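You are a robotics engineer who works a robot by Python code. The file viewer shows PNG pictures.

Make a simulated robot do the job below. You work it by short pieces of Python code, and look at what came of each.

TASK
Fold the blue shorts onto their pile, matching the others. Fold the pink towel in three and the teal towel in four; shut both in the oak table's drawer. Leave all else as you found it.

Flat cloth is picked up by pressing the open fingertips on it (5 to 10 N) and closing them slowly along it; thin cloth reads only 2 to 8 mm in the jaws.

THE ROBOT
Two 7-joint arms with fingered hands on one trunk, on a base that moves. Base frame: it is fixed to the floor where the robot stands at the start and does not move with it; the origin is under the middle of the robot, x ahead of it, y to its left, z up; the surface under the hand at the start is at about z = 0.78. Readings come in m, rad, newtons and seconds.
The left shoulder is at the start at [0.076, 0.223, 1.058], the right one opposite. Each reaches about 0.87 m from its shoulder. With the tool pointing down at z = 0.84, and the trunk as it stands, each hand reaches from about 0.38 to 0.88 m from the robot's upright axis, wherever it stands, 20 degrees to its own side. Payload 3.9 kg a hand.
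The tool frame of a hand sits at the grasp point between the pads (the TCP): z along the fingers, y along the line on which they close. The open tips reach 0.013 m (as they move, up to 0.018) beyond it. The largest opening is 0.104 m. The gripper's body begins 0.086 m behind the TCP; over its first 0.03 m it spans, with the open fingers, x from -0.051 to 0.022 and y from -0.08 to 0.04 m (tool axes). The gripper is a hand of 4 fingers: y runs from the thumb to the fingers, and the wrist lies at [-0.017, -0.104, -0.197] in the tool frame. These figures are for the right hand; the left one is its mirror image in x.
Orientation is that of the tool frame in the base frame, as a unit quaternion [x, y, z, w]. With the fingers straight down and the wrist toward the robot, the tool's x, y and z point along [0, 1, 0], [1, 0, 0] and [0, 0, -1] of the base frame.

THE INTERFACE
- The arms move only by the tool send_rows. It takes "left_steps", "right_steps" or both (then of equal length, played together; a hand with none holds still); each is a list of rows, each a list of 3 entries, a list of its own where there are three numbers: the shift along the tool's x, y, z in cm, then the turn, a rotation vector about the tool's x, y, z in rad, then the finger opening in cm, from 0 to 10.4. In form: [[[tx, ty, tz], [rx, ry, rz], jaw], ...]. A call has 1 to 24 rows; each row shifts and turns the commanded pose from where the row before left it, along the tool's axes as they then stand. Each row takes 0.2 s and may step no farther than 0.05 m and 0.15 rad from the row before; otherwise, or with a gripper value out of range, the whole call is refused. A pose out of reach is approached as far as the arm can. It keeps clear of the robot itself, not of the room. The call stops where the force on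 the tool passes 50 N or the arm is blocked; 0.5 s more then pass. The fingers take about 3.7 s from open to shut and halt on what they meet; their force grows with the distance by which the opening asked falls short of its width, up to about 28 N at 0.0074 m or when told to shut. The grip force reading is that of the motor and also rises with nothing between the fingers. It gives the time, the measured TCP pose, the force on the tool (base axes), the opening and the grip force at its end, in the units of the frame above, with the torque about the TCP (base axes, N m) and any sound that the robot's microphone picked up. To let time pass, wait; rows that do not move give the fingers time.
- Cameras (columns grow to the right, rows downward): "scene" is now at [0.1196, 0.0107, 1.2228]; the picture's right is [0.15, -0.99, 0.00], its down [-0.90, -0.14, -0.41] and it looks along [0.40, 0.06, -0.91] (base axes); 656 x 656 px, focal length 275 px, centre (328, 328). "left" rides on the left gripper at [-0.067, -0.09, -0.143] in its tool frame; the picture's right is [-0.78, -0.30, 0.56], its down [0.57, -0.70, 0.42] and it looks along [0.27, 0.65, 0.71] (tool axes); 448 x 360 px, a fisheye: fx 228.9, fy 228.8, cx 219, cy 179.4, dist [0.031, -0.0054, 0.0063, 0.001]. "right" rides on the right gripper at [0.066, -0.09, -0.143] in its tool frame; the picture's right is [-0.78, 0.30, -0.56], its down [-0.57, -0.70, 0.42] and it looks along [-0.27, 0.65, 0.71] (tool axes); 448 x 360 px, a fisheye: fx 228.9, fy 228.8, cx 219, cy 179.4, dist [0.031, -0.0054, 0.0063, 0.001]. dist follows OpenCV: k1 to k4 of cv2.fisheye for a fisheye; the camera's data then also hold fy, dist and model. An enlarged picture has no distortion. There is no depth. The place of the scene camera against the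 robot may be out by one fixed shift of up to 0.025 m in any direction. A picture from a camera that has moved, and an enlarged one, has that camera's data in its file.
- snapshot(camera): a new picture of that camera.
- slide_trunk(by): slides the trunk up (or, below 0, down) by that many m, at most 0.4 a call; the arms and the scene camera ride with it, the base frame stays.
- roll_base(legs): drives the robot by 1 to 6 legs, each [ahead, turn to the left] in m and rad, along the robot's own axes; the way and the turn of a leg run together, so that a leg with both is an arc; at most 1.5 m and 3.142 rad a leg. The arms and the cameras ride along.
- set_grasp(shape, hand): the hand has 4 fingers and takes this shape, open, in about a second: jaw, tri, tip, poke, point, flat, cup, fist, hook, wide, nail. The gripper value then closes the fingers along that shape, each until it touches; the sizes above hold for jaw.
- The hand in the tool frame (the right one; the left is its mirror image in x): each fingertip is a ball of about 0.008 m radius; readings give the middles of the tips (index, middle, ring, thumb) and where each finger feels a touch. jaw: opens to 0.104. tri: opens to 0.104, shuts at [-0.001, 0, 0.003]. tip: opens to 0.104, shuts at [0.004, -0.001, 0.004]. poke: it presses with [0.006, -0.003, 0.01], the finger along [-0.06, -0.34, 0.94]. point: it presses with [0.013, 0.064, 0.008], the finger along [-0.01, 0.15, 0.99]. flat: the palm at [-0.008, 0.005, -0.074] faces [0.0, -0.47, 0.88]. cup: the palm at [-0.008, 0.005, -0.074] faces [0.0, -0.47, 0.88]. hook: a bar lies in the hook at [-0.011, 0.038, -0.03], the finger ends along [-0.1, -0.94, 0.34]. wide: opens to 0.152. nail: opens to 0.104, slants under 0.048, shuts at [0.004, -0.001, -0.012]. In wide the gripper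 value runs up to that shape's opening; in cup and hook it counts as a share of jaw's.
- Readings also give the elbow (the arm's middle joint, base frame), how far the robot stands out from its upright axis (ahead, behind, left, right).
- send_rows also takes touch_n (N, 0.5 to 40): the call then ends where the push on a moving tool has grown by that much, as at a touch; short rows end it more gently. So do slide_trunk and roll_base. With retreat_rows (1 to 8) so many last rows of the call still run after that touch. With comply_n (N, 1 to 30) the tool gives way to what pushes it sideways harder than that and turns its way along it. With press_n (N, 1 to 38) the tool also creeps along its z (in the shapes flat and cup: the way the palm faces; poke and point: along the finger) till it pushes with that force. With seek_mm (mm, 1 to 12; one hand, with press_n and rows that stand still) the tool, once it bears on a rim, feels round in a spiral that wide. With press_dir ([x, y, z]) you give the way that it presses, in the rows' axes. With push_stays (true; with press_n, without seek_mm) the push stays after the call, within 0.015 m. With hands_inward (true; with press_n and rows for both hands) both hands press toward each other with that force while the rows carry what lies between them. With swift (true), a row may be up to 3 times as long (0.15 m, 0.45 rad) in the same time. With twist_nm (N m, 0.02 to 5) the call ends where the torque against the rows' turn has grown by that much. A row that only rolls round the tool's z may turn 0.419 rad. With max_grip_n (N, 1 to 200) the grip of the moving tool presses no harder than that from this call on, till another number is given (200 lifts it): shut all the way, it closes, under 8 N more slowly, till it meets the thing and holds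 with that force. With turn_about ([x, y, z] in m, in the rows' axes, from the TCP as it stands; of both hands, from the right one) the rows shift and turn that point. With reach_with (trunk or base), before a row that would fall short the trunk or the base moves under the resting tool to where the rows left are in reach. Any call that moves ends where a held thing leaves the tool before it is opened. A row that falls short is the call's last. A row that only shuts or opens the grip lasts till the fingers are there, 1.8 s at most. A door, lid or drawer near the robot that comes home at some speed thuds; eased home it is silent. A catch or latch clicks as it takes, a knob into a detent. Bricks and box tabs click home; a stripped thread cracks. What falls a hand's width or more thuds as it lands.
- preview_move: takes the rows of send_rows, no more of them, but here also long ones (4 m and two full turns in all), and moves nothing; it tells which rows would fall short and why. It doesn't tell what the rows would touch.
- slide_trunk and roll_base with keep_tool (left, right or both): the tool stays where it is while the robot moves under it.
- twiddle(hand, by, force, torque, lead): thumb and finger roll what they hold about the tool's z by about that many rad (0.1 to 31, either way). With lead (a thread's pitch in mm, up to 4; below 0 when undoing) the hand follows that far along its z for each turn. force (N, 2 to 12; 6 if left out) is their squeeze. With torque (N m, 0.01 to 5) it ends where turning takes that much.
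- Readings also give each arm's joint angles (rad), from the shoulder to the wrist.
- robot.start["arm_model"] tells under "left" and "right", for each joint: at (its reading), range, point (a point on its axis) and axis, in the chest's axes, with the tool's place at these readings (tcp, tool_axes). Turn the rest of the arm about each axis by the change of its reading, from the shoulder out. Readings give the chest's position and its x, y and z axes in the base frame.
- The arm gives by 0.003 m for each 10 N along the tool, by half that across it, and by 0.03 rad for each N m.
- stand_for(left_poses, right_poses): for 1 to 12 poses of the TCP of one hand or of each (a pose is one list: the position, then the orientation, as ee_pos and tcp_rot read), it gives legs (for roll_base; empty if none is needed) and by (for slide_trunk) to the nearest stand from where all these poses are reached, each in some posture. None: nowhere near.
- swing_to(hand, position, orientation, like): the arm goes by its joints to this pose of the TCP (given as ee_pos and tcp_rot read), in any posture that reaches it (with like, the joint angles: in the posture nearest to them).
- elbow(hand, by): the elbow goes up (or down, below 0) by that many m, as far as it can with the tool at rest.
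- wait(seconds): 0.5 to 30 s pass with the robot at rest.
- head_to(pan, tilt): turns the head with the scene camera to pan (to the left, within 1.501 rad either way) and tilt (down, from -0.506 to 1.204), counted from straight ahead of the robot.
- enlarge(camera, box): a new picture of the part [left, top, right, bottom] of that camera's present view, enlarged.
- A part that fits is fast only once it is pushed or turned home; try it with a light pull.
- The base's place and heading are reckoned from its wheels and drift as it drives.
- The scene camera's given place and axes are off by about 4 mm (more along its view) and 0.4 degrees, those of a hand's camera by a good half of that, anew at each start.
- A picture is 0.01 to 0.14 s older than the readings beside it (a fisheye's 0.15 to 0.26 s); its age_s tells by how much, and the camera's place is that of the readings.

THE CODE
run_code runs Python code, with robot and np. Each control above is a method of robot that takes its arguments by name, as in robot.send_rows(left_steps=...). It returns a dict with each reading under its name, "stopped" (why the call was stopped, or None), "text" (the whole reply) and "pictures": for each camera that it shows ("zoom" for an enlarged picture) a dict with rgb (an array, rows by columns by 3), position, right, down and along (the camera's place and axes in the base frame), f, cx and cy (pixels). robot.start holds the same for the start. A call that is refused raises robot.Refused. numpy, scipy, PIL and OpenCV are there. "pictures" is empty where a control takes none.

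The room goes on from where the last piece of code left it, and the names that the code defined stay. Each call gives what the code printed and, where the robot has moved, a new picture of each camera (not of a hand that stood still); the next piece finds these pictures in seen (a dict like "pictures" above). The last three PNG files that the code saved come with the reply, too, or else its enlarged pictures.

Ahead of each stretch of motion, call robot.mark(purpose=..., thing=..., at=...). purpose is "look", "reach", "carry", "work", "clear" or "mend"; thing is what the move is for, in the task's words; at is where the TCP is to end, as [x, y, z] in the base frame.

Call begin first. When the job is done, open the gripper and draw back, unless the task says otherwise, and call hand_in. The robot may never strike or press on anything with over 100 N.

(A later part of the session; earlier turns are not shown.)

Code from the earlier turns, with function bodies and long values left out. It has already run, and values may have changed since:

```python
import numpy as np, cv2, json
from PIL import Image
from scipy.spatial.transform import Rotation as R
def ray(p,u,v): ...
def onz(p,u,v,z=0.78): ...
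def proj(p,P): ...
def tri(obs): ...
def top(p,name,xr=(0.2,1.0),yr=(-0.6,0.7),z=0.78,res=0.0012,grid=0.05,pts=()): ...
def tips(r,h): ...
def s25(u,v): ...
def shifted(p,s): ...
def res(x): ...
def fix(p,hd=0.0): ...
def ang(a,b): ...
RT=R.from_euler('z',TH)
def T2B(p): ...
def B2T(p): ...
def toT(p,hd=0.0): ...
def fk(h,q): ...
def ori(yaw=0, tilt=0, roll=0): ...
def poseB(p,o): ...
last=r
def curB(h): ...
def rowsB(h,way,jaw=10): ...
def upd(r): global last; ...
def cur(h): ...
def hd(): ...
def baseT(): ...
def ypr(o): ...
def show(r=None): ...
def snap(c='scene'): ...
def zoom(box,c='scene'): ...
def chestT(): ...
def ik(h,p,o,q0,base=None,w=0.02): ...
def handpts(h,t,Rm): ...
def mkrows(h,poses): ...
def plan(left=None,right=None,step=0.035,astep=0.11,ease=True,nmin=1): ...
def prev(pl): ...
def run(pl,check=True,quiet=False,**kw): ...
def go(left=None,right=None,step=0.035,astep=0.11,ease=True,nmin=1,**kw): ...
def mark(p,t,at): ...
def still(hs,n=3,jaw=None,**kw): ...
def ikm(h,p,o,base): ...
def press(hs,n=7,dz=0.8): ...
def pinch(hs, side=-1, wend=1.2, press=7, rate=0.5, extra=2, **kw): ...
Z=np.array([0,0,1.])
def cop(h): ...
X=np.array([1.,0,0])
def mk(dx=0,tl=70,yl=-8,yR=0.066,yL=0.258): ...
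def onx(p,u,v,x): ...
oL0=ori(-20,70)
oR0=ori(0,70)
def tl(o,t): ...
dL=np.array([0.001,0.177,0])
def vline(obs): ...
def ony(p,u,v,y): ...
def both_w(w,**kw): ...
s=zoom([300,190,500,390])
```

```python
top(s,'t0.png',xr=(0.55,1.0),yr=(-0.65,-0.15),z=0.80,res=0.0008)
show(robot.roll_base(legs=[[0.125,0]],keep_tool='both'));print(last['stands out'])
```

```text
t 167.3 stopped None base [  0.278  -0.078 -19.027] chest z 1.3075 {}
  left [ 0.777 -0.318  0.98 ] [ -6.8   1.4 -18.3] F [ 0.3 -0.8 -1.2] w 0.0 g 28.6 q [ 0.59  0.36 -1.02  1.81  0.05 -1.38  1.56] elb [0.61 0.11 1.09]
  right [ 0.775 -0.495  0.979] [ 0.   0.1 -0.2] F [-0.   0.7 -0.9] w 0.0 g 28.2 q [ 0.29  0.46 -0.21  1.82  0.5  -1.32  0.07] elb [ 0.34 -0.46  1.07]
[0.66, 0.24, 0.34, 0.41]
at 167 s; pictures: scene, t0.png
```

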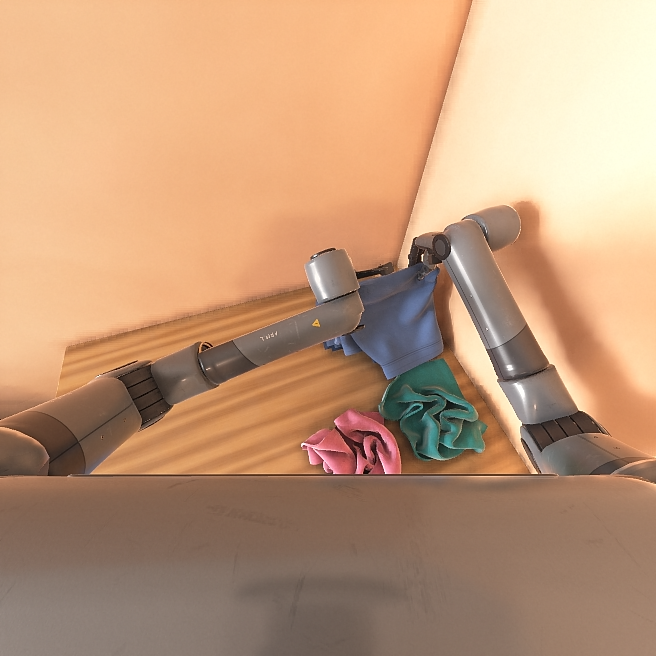

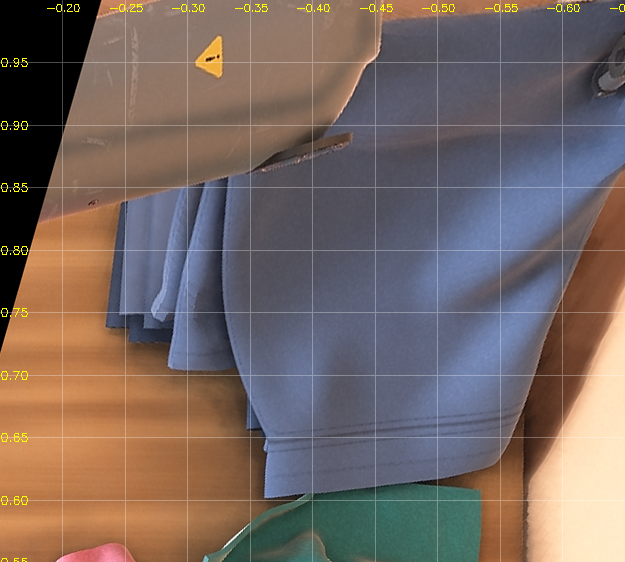

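```python
show(robot.slide_trunk(by=-0.09,keep_tool='both'))
both_w([([0.822,-0.496,0.958],-3),([0.875,-0.497,0.912],-8),([0.908,-0.497,0.862],-14)],step=0.012)
s=zoom([310,220,480,390]);Image.fromarray(s['rgb']).save('z.png')
top(s,'t0.png',xr=(0.55,1.0),yr=(-0.65,-0.15),z=0.815,res=0.0008)
```

```text
t 170.0 stopped None base [  0.277  -0.078 -19.027] chest z 1.2184 {}
  left [ 0.775 -0.318  0.981] [ -6.9   1.4 -18.4] F [-0.  -0.4 -1.1] w 0.0 g 28.4 q [ 0.69  0.34 -0.91  1.94  0.16 -1.59  1.5 ] elb [0.63 0.09 1.02]
  right [ 0.774 -0.495  0.981] [ 0.   0.1 -0.2] F [-0.8  0.7 -1.4] w 0.0 g 28.4 q [ 0.41  0.5  -0.14  1.92  0.58 -1.53  0.12] elb [ 0.37 -0.48  1.  ]
t 174.0 stopped None base [  0.277  -0.078 -19.027] chest z 1.2174 {}
  left [ 0.909 -0.319  0.862] [ -6.9 -12.6 -20.1] F [-0.3 -1.1  0. ] w 0.0 g 27.7 q [ 0.82  0.26 -0.79  1.24  0.51 -1.17  1.24] elb [0.65 0.05 1.04]
  right [ 0.908 -0.497  0.861] [ -0.  -13.8  -0. ] F [-0.7  1.2 -0.2] w 0.0 g 27.6 q [ 0.96  0.3  -0.4   0.8   0.62 -1.22 -0.02] elb [ 0.51 -0.43  1.08]
   ["left joints allow a turn about the tool's z of: [1.396, -0.873]", "right joints allow a turn about the tool's z of: [0.873, -0.349]"]
at 174 s; pictures: scene, right, left, z.png, t0.png
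```

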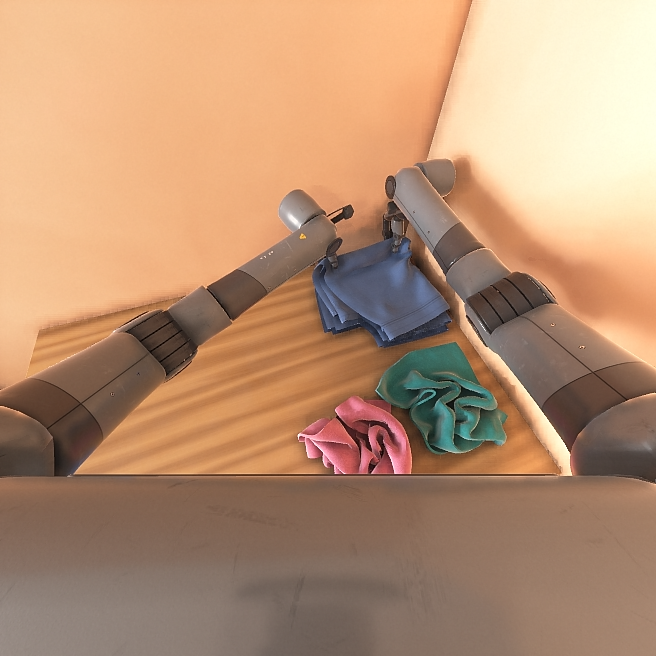

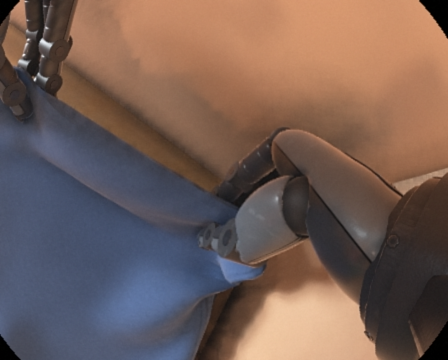

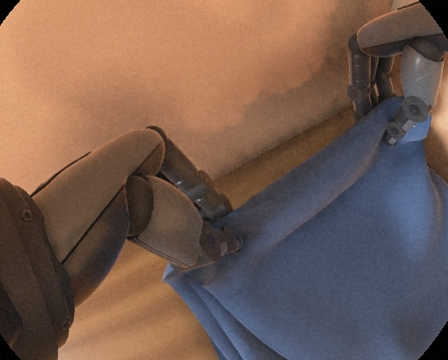

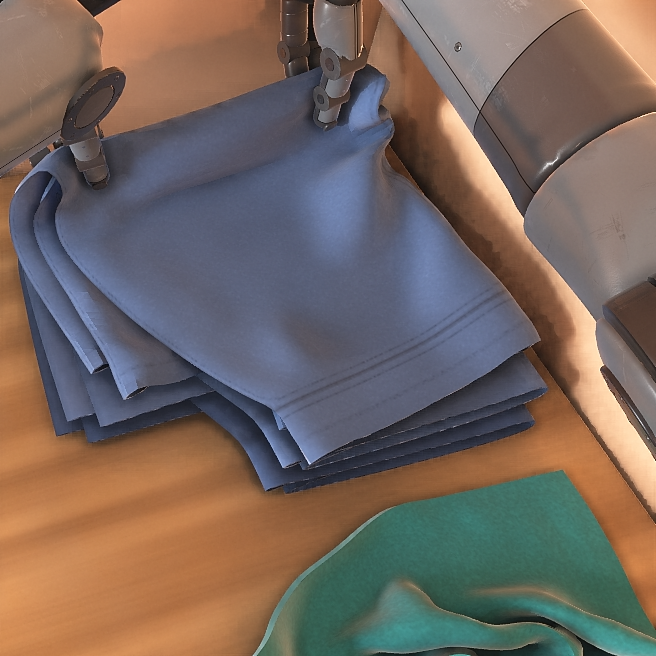

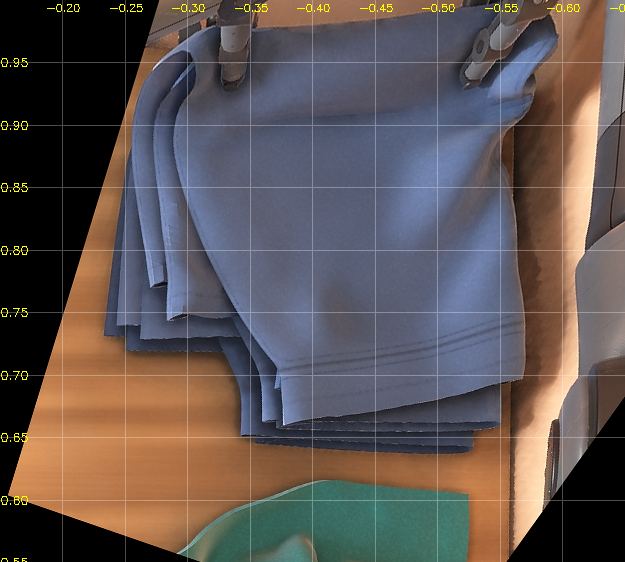

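```python
both_w([([0.912,-0.49,0.843],-16)],step=0.008,quiet=True)
mark('clear','blue shorts on their pile',[0.84,-0.45,0.98])
pl_,ol_=cur('left');pr_,or_=cur('right')
go(left=[(pl_+X*0.016,None,3.6)],right=[(pr_+X*0.016,None,3.6)],nmin=7,ease=False)
go(left=[(pl_+X*0.022+Z*0.035,tl(oL0,-8),3.6),(pl_+X*0.0+Z*0.09,tl(oL0,0),3.6),(pl_+[-0.07,0.10,0.13],ori(-15,5,-8),3.6)],
   right=[(pr_+X*0.022+Z*0.035,ori(0,-8),3.6),(pr_+X*0.0+Z*0.09,ori(0,0),3.6),(pr_+[-0.07,0.02,0.13],ori(0,5),3.6)],step=0.02)
s=zoom([310,220,480,390]);Image.fromarray(s['rgb']).save('z.png')
top(s,'t0.png',xr=(0.55,1.0),yr=(-0.65,-0.15),z=0.82,res=0.0008)
```

```text
NOT RUN ['right hand would fall short: row 7 (row 7: the arm is stretched; short by 0.004 m and 0.0 rad; the last pose is in reach with the trunk moved by -0.05 m; with reach_with the robot looks for a place from which the rows are in reach)']
Traceback (most recent call last):
  File "code77", line 5, in <module>
    go(left=[(pl_+X*0.016,None,3.6)],right=[(pr_+X*0.016,None,3.6)],nmin=7,ease=False)
    ~~^^^^^^^^^^^^^^^^^^^^^^^^^^^^^^^^^^^^^^^^^^^^^^^^^^^^^^^^^^^^^^^^^^^^^^^^^^^^^^^^
  File "code16", line 47, in go
    def go(left=None,right=None,step=0.035,astep=0.11,ease=True,nmin=1,**kw): return run(plan(left,right,step,astep,ease,nmin),**kw)
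                                                                                     ~~~^^^^^^^^^^^^^^^^^^^^^^^^^^^^^^^^^^^^^^^^^^^^
  File "code16", line 39, in run
    if any('fall short' in l for l in t): print('NOT RUN',t);raise RuntimeError('short')
                                                             ^^^^^^^^^^^^^^^^^^^^^^^^^^^
RuntimeError: short
at 175 s; pictures: scene, right, left
```

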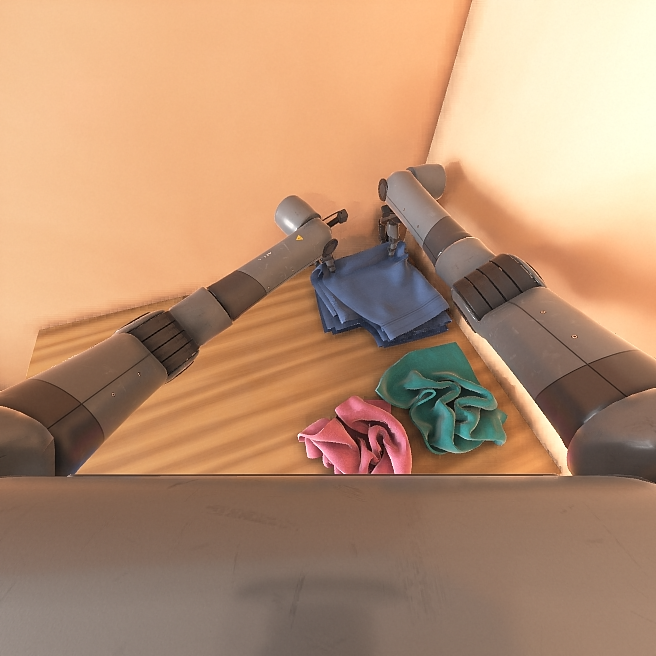

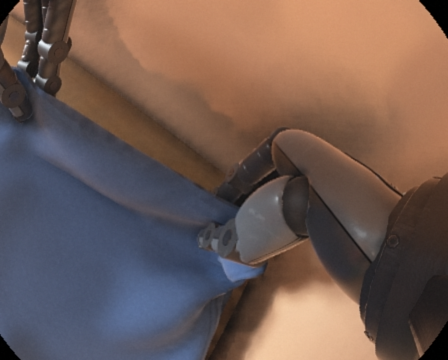

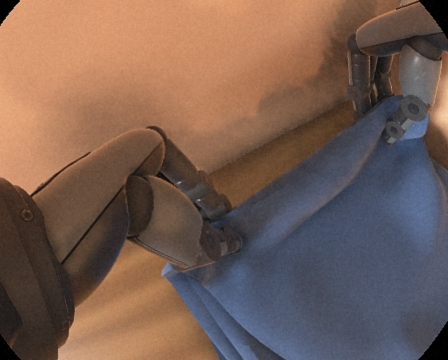

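```python
go(left=[(pl_+X*0.016,tl(oL0,-8),3.6)],right=[(pr_+X*0.016,ori(0,-8),3.6)],nmin=7,ease=False)
go(left=[(pl_+X*0.026+Z*0.03,tl(oL0,-3),3.6),(pl_+X*0.01+Z*0.085,tl(oL0,0),3.6),(pl_+[-0.07,0.12,0.13],ori(-15,5,-8),3.6)],
   right=[(pr_+X*0.026+Z*0.03,ori(0,-3),3.6),(pr_+X*0.01+Z*0.085,ori(0,0),3.6),(pr_+[-0.06,0.02,0.14],ori(0,5),3.6)],step=0.02)
s=zoom([300,220,480,400]);Image.fromarray(s['rgb']).save('z.png')
top(s,'t0.png',xr=(0.55,1.0),yr=(-0.65,-0.15),z=0.82,res=0.0008)
```

```text
t 180.8 stopped None base [  0.277  -0.078 -19.027] chest z 1.2177 {}
  left [ 0.928 -0.313  0.844] [ -6.8  -6.8 -19.6] F [-1.7  0.2 -0.3] w 0.0353 g 0.0 q [ 0.8   0.26 -0.82  1.19  0.41 -1.05  1.25] elb [0.64 0.05 1.03]
  right [ 0.927 -0.491  0.843] [-0.  -8.   0.2] F [-4.7  0.8 -0.3] w 0.0361 g 0.0 q [ 0.94  0.27 -0.4   0.75  0.61 -1.06 -0.03] elb [ 0.51 -0.42  1.08]
   ['left_touch: [-, [0.0121, 0.0594, -0.0337], -, -]', 'right_touch: [-, [-0.0104, 0.0583, -0.0333], -, -]', "left joints allow a turn about the tool's z of: [1.396, -0.873]", "right joints allow a turn about the tool's z of: [0.873, -0.175]"]
t 184.1 stopped None base [  0.277  -0.078 -19.027] chest z 1.2173 {}
  left [ 0.844 -0.193  0.973] [-14.9   4.9  -8.1] F [0.2 0.1 0. ] w 0.0367 g 0.1 q [ 0.57  0.66 -0.75  2.08  0.31 -1.47  1.18] elb [0.63 0.19 1.03]
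  right [ 0.854 -0.47   0.985] [ 0.1  4.8 -0. ] F [0.1 0.1 0.3] w 0.0379 g 0.0 q [ 0.58  0.43 -0.24  1.69  0.51 -1.38  0.15] elb [ 0.42 -0.46  1.01]
   ["left joints allow a turn about the tool's z of: [4.189, -0.698]", "right joints allow a turn about the tool's z of: [2.443, -1.745]"]
at 184 s; pictures: scene, right, left, z.png, t0.png
```

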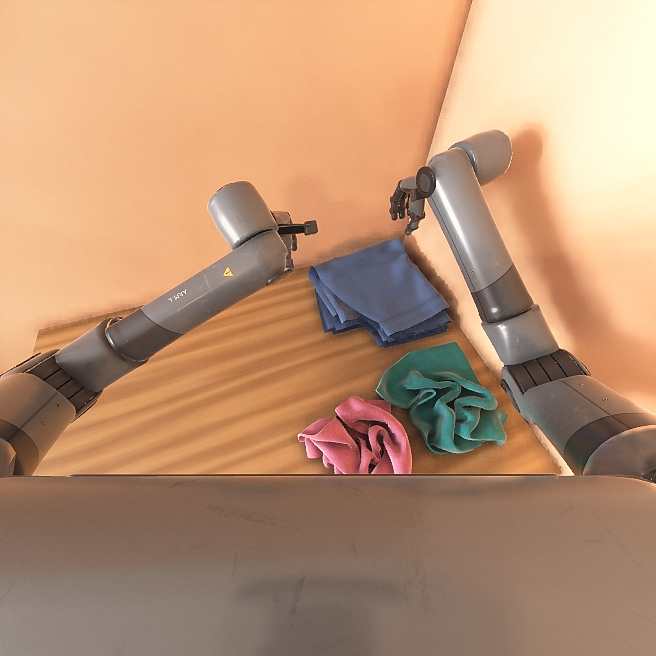

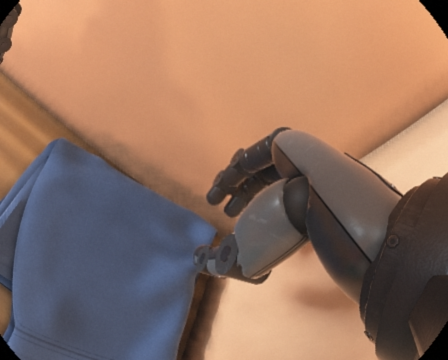

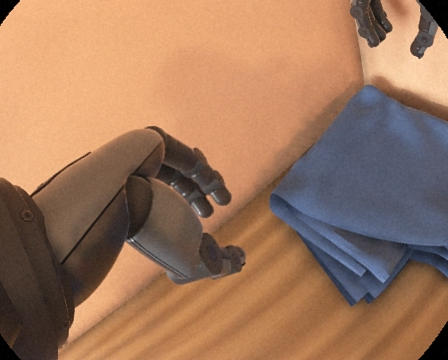

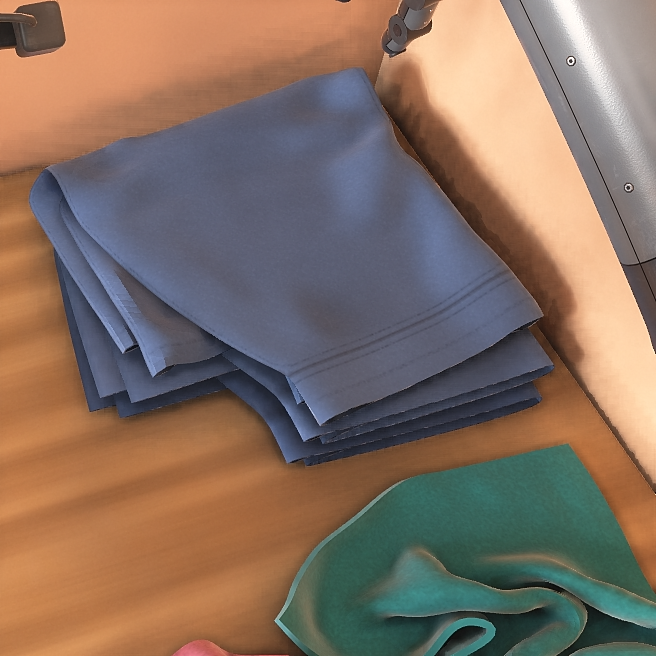

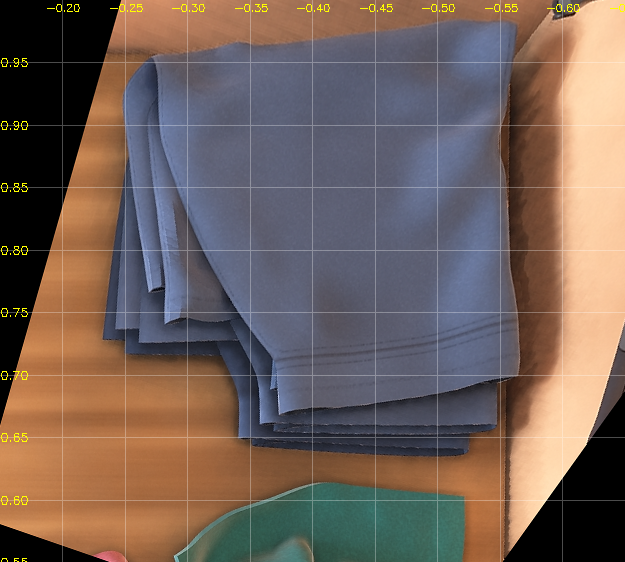

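```python
cr=snap('right');cl=snap('left')
print('fold L',tri([(s,49,168),(cr,56,140),(cl,274,196)]),'fold R',tri([(s,358,68),(cl,369,86)]))
print('waist L',tri([(s,320,425),(cr,1,343)]),'hem',tri([(s,154,376),(cl,382,280)]))
zt=zoom([365,325,520,480]);Image.fromarray(zt['rgb']).save('zt.png')
zq=zoom([290,370,420,500]);Image.fromarray(zq['rgb']).save('zq.png')
```

```text
fold L (array([ 0.91934923, -0.26626495,  0.84632198]), [0.006214414953878031, 0.004241110250518105, 0.003279428020455497]) fold R (array([ 0.92663505, -0.51984349,  0.86897593]), [0.0029251715343737734, 0.0029251715343734876])
waist L (array([ 0.67120898, -0.36642088,  0.82323761]), [0.006775956497586029, 0.006775956497585846]) hem (array([ 0.73589738, -0.28056024,  0.82904116]), [0.0002512625167900993, 0.00025126251679013936])
at 184 s; pictures: zt.png, zq.png
```

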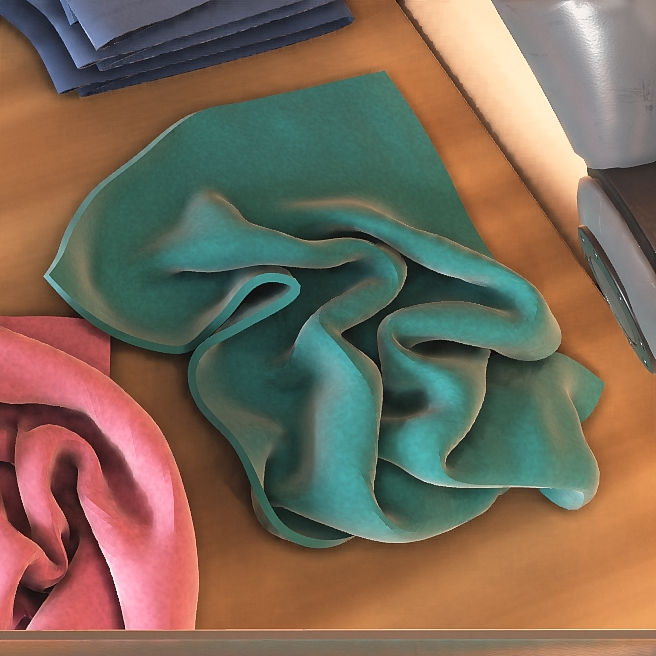

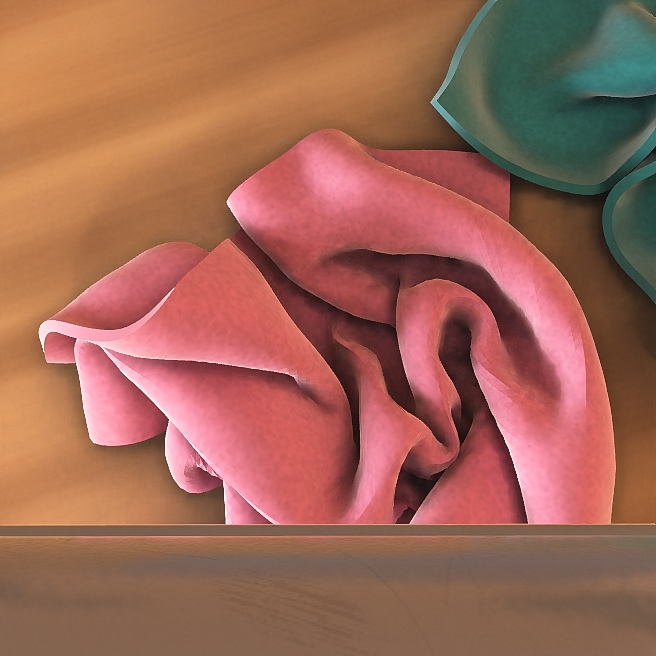

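```python
a=zoom([255,70,448,320],'left');b=zoom([0,120,240,360],'right')
```

```text
at 184 s; pictures: 279_zoom.png, 280_zoom.png
```

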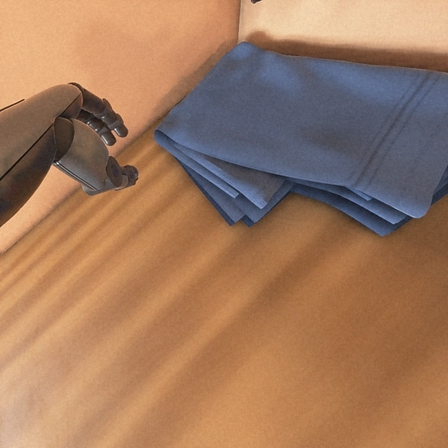

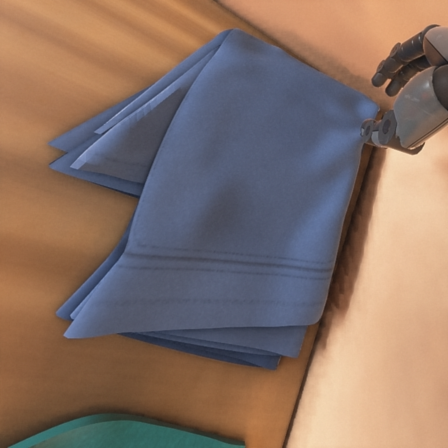

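```python
mark('work','blue shorts: pat the fold flat',[0.915,-0.512,0.835])
go(right=[([0.905,-0.505,0.92],ori(0,3),1.5),([0.918,-0.512,0.885],ori(0,3),1.5)],step=0.025,quiet=True)
go(right=[([0.918,-0.512,0.825],None,1.5)],step=0.006,ease=False,touch_n=5)
print(cur('right')[0])
go(right=[([0.905,-0.505,0.90],ori(0,3),1.5),([0.84,-0.44,0.99],ori(0,5),4.0)],step=0.03)
s=zoom([300,220,480,400]);Image.fromarray(s['rgb']).save('z.png');cl=snap('left');a=zoom([255,70,448,320],'left');Image.fromarray(a['rgb']).save('zl.png')
```

```text
t 188.8 stopped stopped in row 11 (right hand): the force on the tool changed by as much as was asked; the commanded pose now lies on the row's line, as far along as the tool got base [  0.277  -0.078 -19.027] chest z 1.2169 {}
  left [ 0.843 -0.194  0.974] [-14.9   4.8  -8.1] F [ 0.1  0.1 -0.2] w 0.0367 g 0.1 q [ 0.57  0.66 -0.75  2.08  0.31 -1.47  1.18] elb [0.63 0.19 1.03]
  right [ 0.918 -0.511  0.838] [ 0.2  3.1 -0.3] F [-0.4  0.   2.2] w 0.0152 g 0.1 q [ 0.73  0.34 -0.33  1.03  0.56 -0.94 -0.05] elb [ 0.46 -0.44  1.03]
   ["right joints allow a turn about the tool's z of: [1.396, -0.524]", "stopped in row 11 (right hand): the force on the tool changed by as much as was asked; the commanded pose now lies on the row's line, as far along as the tool got"]
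[ 0.91803546 -0.51114705  0.8378    ]
t 190.9 stopped None base [  0.277  -0.078 -19.027] chest z 1.217 {}
  left [ 0.844 -0.194  0.973] [-14.9   4.8  -8.1] F [ 0.   0.1 -0.2] w 0.0367 g 0.0 q [ 0.57  0.66 -0.75  2.08  0.31 -1.47  1.18] elb [0.63 0.19 1.03]
  right [ 0.84  -0.441  0.989] [-0.1  5.   0.1] F [0.5 0.5 0.6] w 0.0384 g 0.0 q [ 0.54  0.4  -0.27  1.79  0.46 -1.42  0.21] elb [ 0.41 -0.45  1.  ]
   ["right joints allow a turn about the tool's z of: [1.92, -2.094]"]
at 191 s; pictures: scene, right, z.png, zl.png
```

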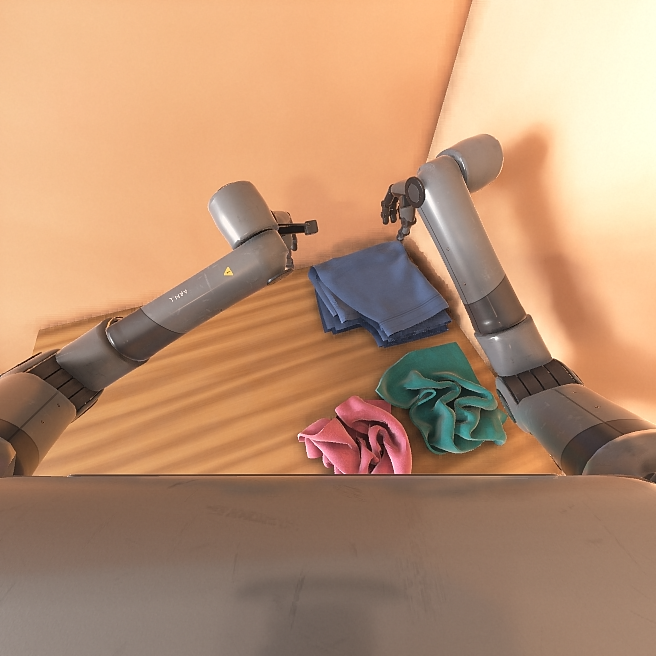

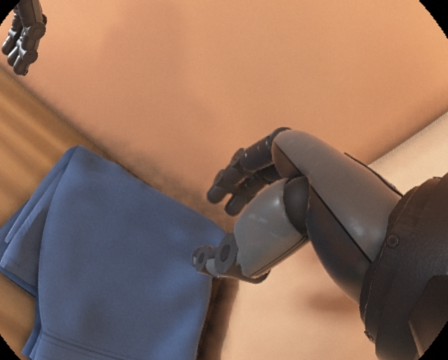

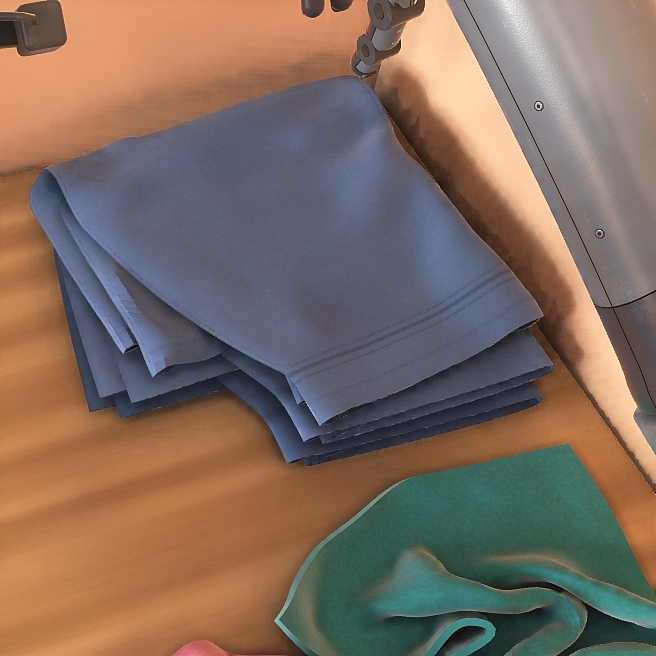

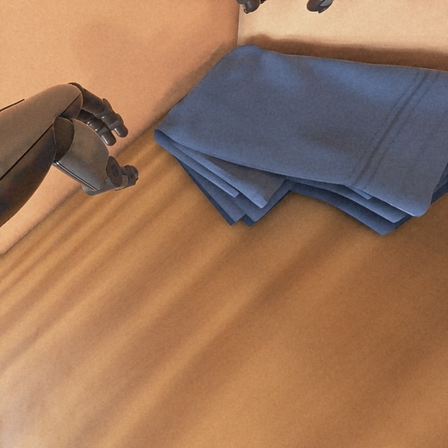

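```python
mark('reach','pink towel',[0.5,-0.2,0.99])
show(robot.roll_base(legs=[[-0.33,0]]))
sc=snap();cr=snap('right');cl=snap('left')
u_,v_=proj(sc,[0.46,-0.22,0.81]);zq2=zoom([u_-60,v_-60,u_+60,v_+60]);Image.fromarray(zq2['rgb']).save('zq.png')
```

```text
t 193.5 stopped None base [ -0.03    0.032 -19.6  ] chest z 1.2171 {}
  left [ 0.537 -0.09   0.974] [-15.3   5.   -8.1] F [ 0.1  0.3 -0.1] w 0.0367 g 0.0 q [ 0.57  0.66 -0.75  2.08  0.31 -1.47  1.18] elb [0.33 0.29 1.03]
  right [ 0.531 -0.337  0.99 ] [-0.5  5.   0.1] F [-0.1 -0.1  0.8] w 0.0385 g 0.1 q [ 0.54  0.4  -0.27  1.79  0.46 -1.42  0.21] elb [ 0.11 -0.35  1.  ]
at 193 s; pictures: scene, right, left, zq.png
```

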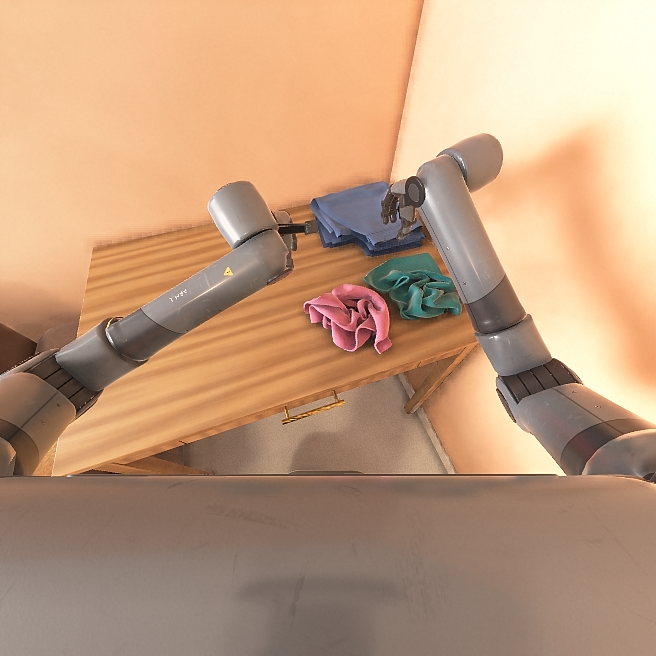

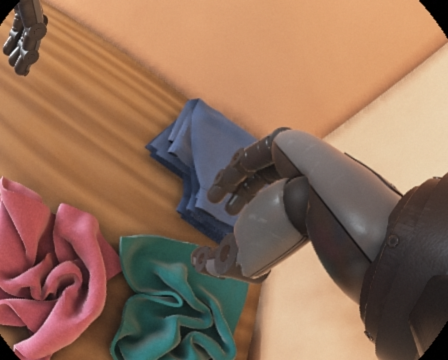

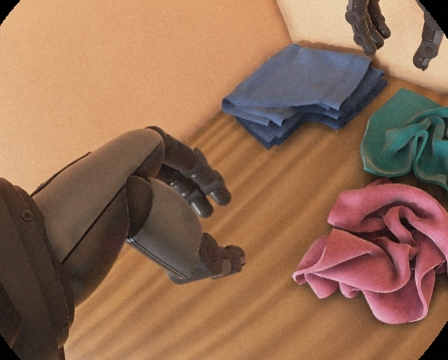

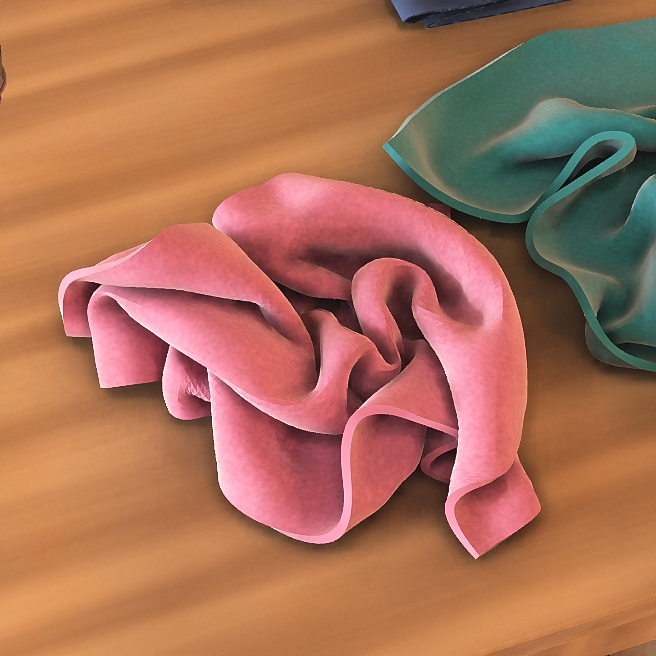

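```python
ql_=zoom([285,168,448,331],'left');qr_=zoom([0,170,160,355],'right')
def big(p,name,k=2): Image.fromarray(cv2.resize(p['rgb'],None,fx=k,fy=k,interpolation=cv2.INTER_CUBIC)).save(name)
big(ql_,'a.png');big(qr_,'b.png')
zq3=zoom([u_-48,v_-42,u_+52,v_+48]);big(zq3,'c.png',1.5)
```

```text
at 193 s; pictures: a.png, b.png, c.png
```

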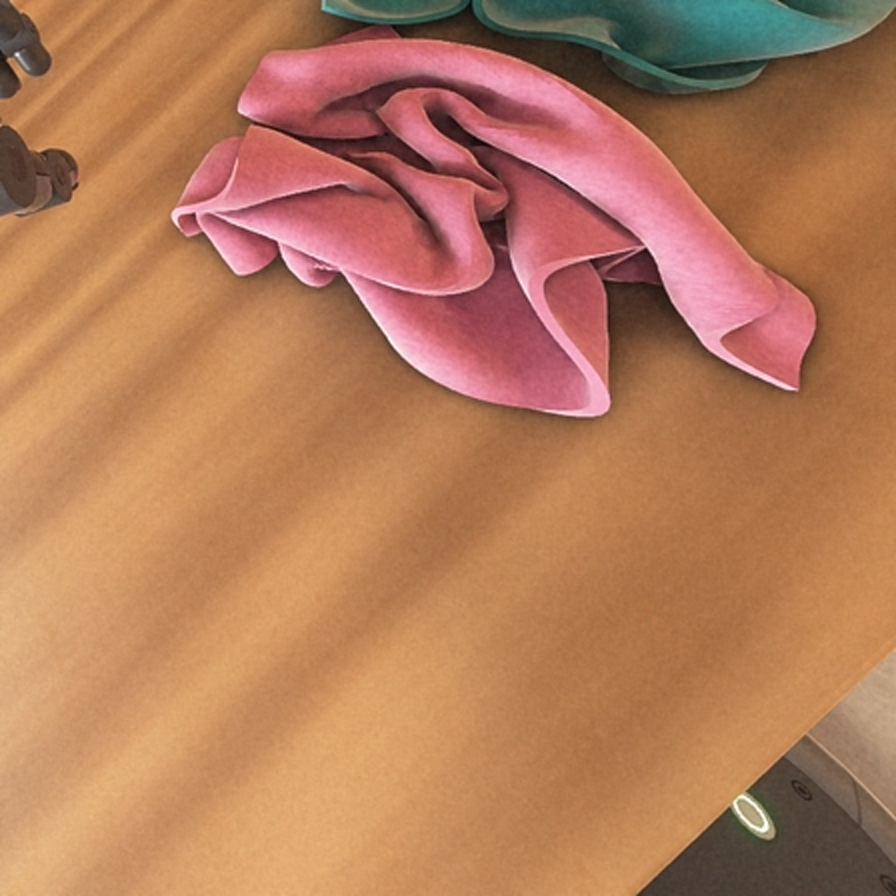

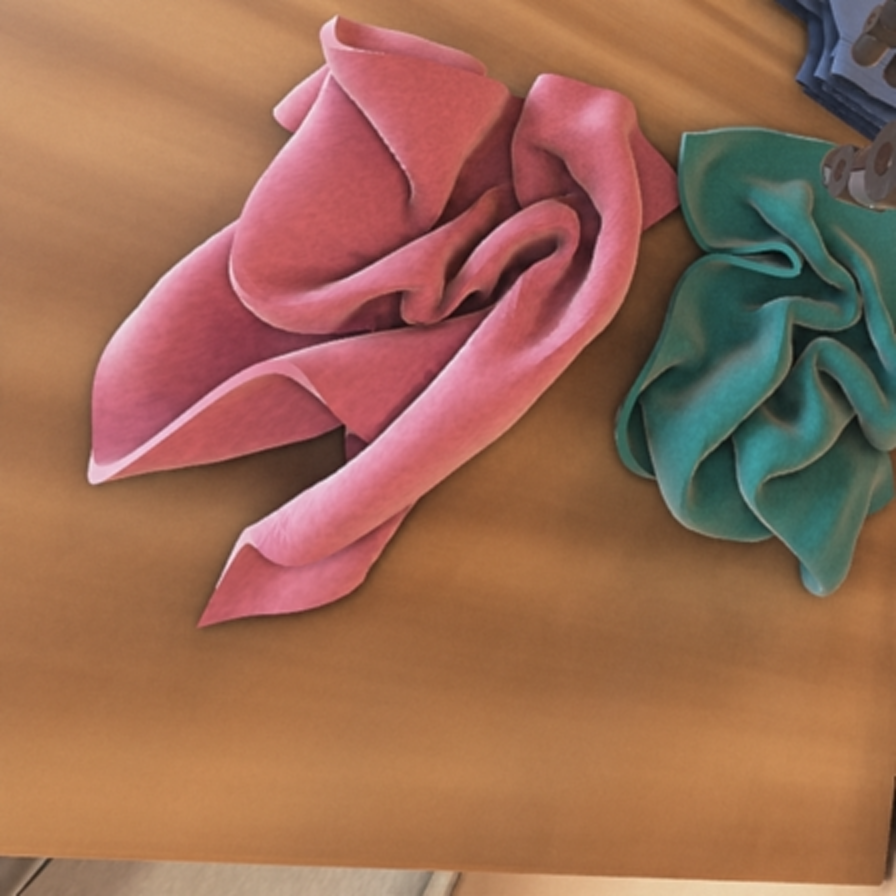

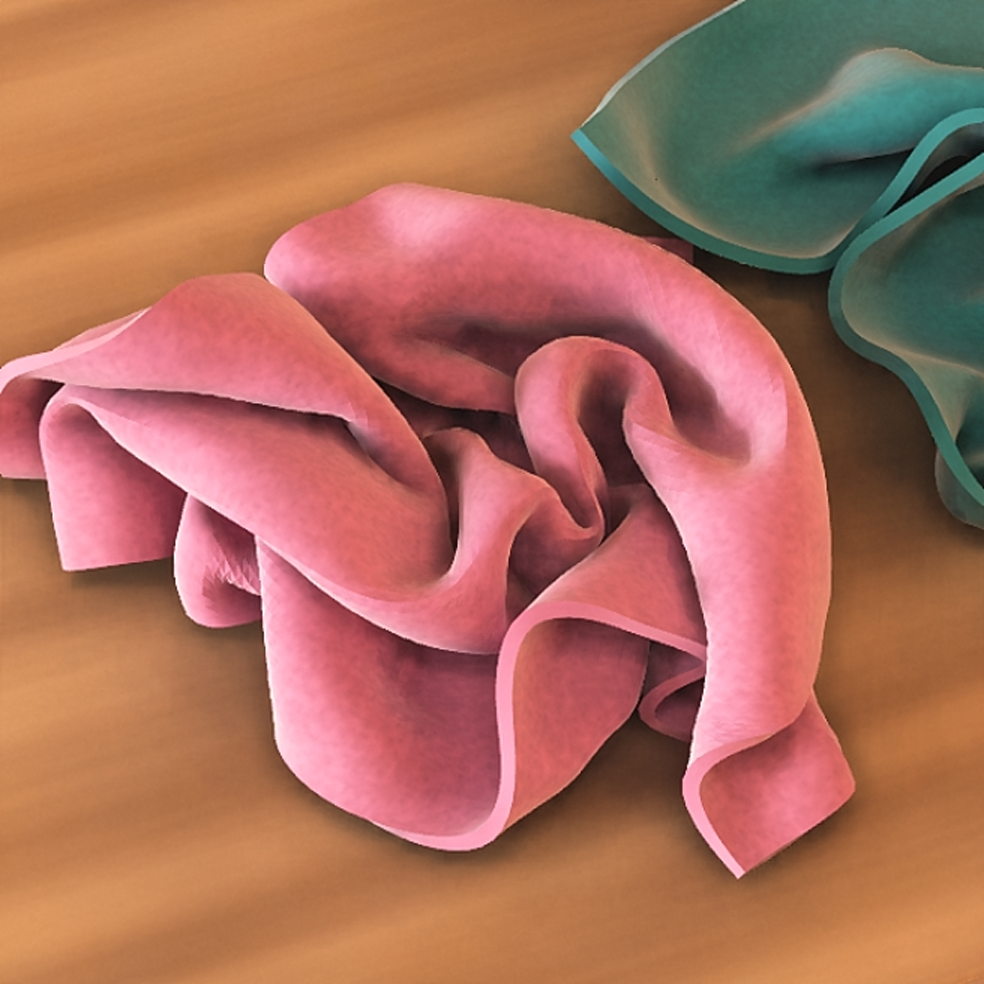

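```python
def T3(nm,*o):
    X_,e=tri(o);print(nm,X_.round(3),np.round(e,4));return X_
T3('F tip',(zq2,477,557),(ql_,398,195),(qr_,99.5,313.5))
T3('wall',(zq2,447,497),(ql_,356,171),(qr_,122,265))
T3('edge2',(zq2,540,508),(ql_,407,157),(qr_,180,292))
T3('tube end',(zq2,513,462),(ql_,388,150),(qr_,175,272))
T3('B',(zq2,451,207),(qr_,340,100),(ql_,199,14))
T3('teal corner',(zq2,384,147),(qr_,341,67))
T3('L2',(zq2,65,335),(ql_,94,118))
T3('L top',(zq2,63,285),(ql_,87,108),(qr_,167,9))
T3('roll top',(zq2,295,175),(ql_,135,26),(qr_,312,47))
Image.fromarray(np.hstack([top(x,None,xr=(0.3,0.62),yr=(-0.38,-0.06),z=0.785,res=0.0008,grid=0.02) for x in (zq2,ql_,qr_)])).save('t1.png')
```

```text
F tip [ 0.326 -0.242  0.803] [0.007  0.0043 0.0071]
wall [ 0.349 -0.235  0.821] [0.0066 0.0057 0.0071]
edge2 [ 0.337 -0.276  0.805] [0.0063 0.0092 0.0088]
tube end [ 0.351 -0.264  0.828] [0.0068 0.0107 0.0094]
B [ 0.501 -0.308  0.816] [0.0072 0.0063 0.0062]
teal corner [ 0.539 -0.286  0.831] [0.0067 0.0067]
L2 [ 0.488 -0.103  0.825] [0.0051 0.0051]
L top [ 0.504 -0.109  0.831] [0.0096 0.0053 0.0058]
roll top [ 0.543 -0.24   0.822] [0.0071 0.0045 0.0041]
at 193 s; pictures: t1.png
```

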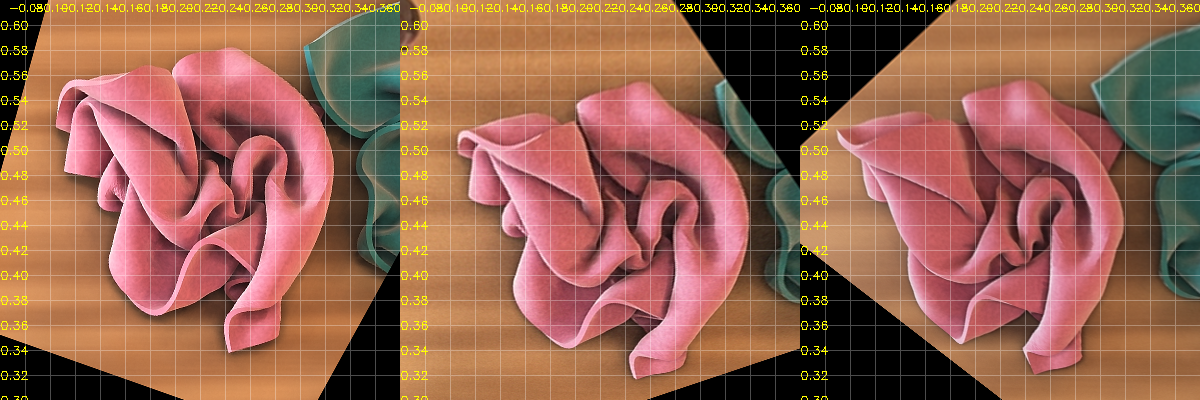

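```python
raw=robot.enlarge(camera='scene',box=[365,165,445,245])['pictures']['zoom'];zs=toT(raw,hd())
print(raw['position'],last['chest position'],last['robot x, y, heading'],last['chest axes'])
im=zs['rgb'].copy()
for P in B2T(tips(last,'right')):
    u1,v1=proj(zs,P);cv2.circle(im,(int(u1),int(v1)),5,(0,255,0),1)
Image.fromarray(im).save('a.png')
sc=snap();cr=snap('right');cl=snap('left')
Image.fromarray(np.hstack([top(x,None,xr=(0.25,0.85),yr=(-0.6,-0.06),z=0.78,res=0.0014) for x in (sc,cl,cr)]+[]),).save('t1.png')
top(qr_,'t2.png',xr=(0.24,0.62),yr=(-0.6,-0.06),z=0.78,res=0.001)
print(cr['position'],B2T(np.array(last['right_ee_pos'])+R.from_quat(last['right_tcp_rot']).apply([0.066,-0.09,-0.143])))
```

```text
[0.095  0.0097 1.3941] [-0.038, 0.0221, 1.2171] [-0.0369, 0.0233, -0.096] [[0.9957, -0.0927, 0.0009], [0.0927, 0.9957, 0.0], [-0.0009, 0.0001, 1.0]]
[ 0.42903586 -0.27046824  1.1248    ] [ 0.42989539 -0.27083343  1.12448002]
at 193 s; pictures: a.png, t1.png, t2.png
```

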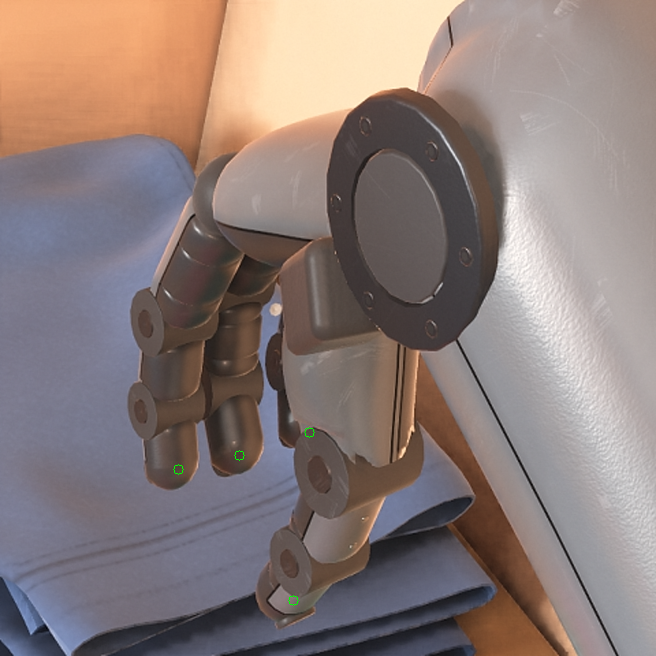

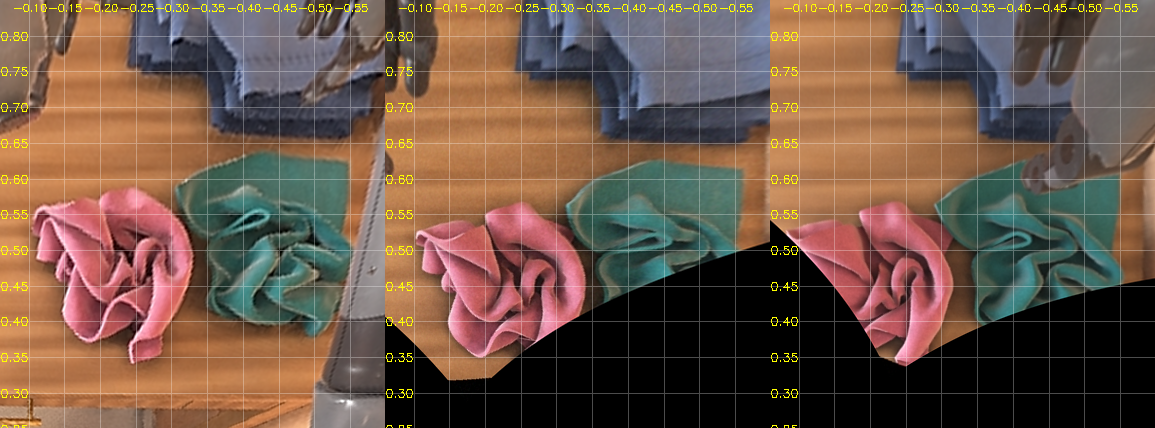

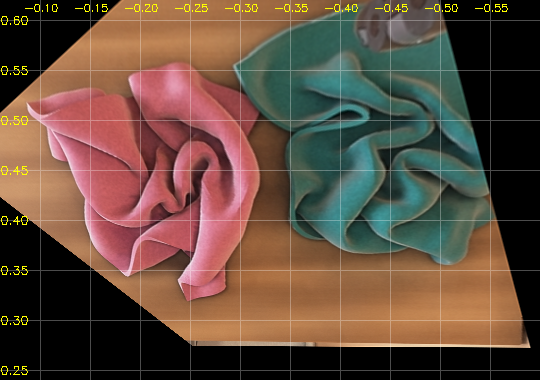

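```python
for p in (qr_,ql_,cr): print({a:(np.round(b,4) if not isinstance(b,str) else b) for a,b in p.items() if a!='rgb'})
q2=zoom([0,170,160,355],'right');print({a:(np.round(b,4) if not isinstance(b,str) else b) for a,b in q2.items() if a!='rgb'})
Image.fromarray(np.hstack([top(x,None,xr=(0.25,0.62),yr=(-0.45,-0.06),z=0.78,res=0.001) for x in (q2,cr,zq3)]),).save('t1.png')
```

```text
{'position': array([ 0.4194, -0.2736,  1.1238]), 'right': array([ 0.2402, -0.7783,  0.5802]), 'down': array([-0.6661, -0.567 , -0.4846]), 'along': array([ 0.7061, -0.27  , -0.6546]), 'f': np.float64(203.4), 'cx': np.float64(436.1), 'cy': np.float64(11.5), 'age_s': np.float64(0.21)}
{'position': array([ 0.4153, -0.1106,  1.115 ]), 'right': array([-0.4724, -0.7491, -0.4645]), 'down': array([-0.499 ,  0.6618, -0.5595]), 'along': array([ 0.7265, -0.0325, -0.6864]), 'f': np.float64(202.0), 'cx': np.float64(14.5), 'cy': np.float64(14.5), 'age_s': np.float64(0.166)}
{'position': array([ 0.429 , -0.2705,  1.1248]), 'right': array([ 0.2402, -0.7783,  0.5802]), 'down': array([-0.6661, -0.567 , -0.4846]), 'along': array([ 0.7061, -0.27  , -0.6546]), 'f': np.float64(228.9), 'cx': np.float64(219.0), 'cy': np.float64(179.4), 'fy': np.float64(228.8), 'dist': array([ 0.031 , -0.0054,  0.0063,  0.001 ]), 'model': 'fisheye', 'age_s': np.float64(0.21)}
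{'position': array([ 0.4194, -0.2736,  1.1238]), 'right': array([ 0.2402, -0.7783,  0.5802]), 'down': array([-0.6661, -0.567 , -0.4846]), 'along': array([ 0.7061, -0.27  , -0.6546]), 'f': np.float64(203.4), 'cx': np.float64(436.1), 'cy': np.float64(11.5), 'age_s': np.float64(0.21)}
at 193 s; pictures: t1.png
```

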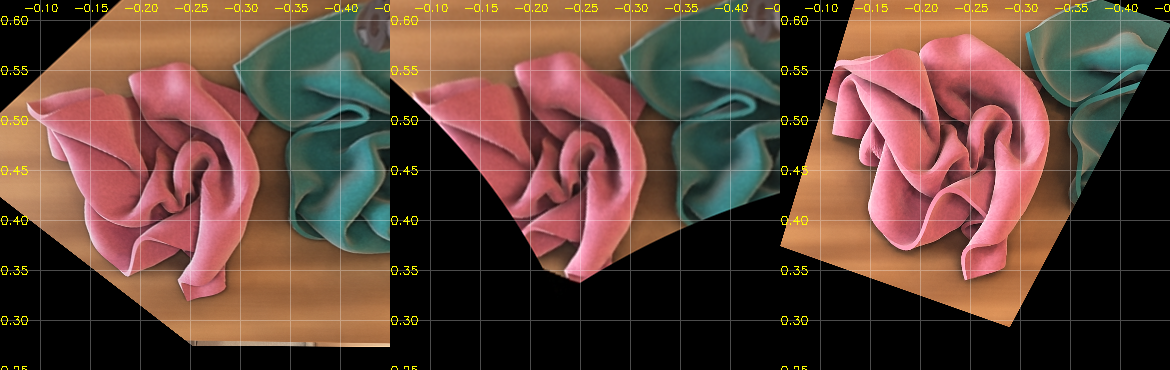

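```python
def toT(p,hd=0.0,scene=True):
    q=dict(fix(p,hd)) if scene else dict(p); q['position']=B2T(q['position'])
    for k in ('right','down','along'): q[k]=RT.inv().apply(np.array(q[k]))
    return q
def snap(c='scene'): return toT(robot.snapshot(camera=c)['pictures'][c],hd(),c=='scene')
def zoom(box,c='scene'): return toT(robot.enlarge(camera=c,box=[int(b) for b in box])['pictures']['zoom'],hd(),c=='scene')
ql_=zoom([285,168,448,331],'left');qr_=zoom([0,170,160,355],'right')
T3('F tip',(zq2,477,557),(ql_,398,195),(qr_,99.5,313.5))
T3('wall',(zq2,447,497),(ql_,356,171),(qr_,122,265))
T3('edge2',(zq2,540,508),(ql_,407,157),(qr_,180,292))
T3('tube end',(zq2,513,462),(ql_,388,150),(qr_,175,272))
T3('B',(zq2,451,207),(qr_,340,100),(ql_,199,14))
T3('teal corner',(zq2,384,147),(qr_,341,67))
T3('L2',(zq2,65,335),(ql_,94,118))
T3('L top',(zq2,63,285),(ql_,87,108),(qr_,167,9))
T3('roll top',(zq2,295,175),(ql_,135,26),(qr_,312,47))
big(zq3,'c.png',1)
```

```text
F tip [ 0.332 -0.242  0.795] [0.0031 0.003  0.0034]
wall [ 0.356 -0.235  0.813] [0.0026 0.0043 0.0037]
edge2 [ 0.343 -0.277  0.796] [0.0034 0.0078 0.0058]
tube end [ 0.357 -0.265  0.82 ] [0.0043 0.0093 0.0063]
B [ 0.512 -0.309  0.807] [0.0028 0.003  0.0043]
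teal corner [ 0.548 -0.286  0.824] [0.0022 0.0022]
L2 [ 0.501 -0.102  0.809] [0.0021 0.0021]
L top [ 0.513 -0.107  0.827] [0.0039 0.0031 0.0024]
roll top [ 0.553 -0.24   0.816] [0.0018 0.0024 0.0016]
at 193 s; pictures: c.png
```

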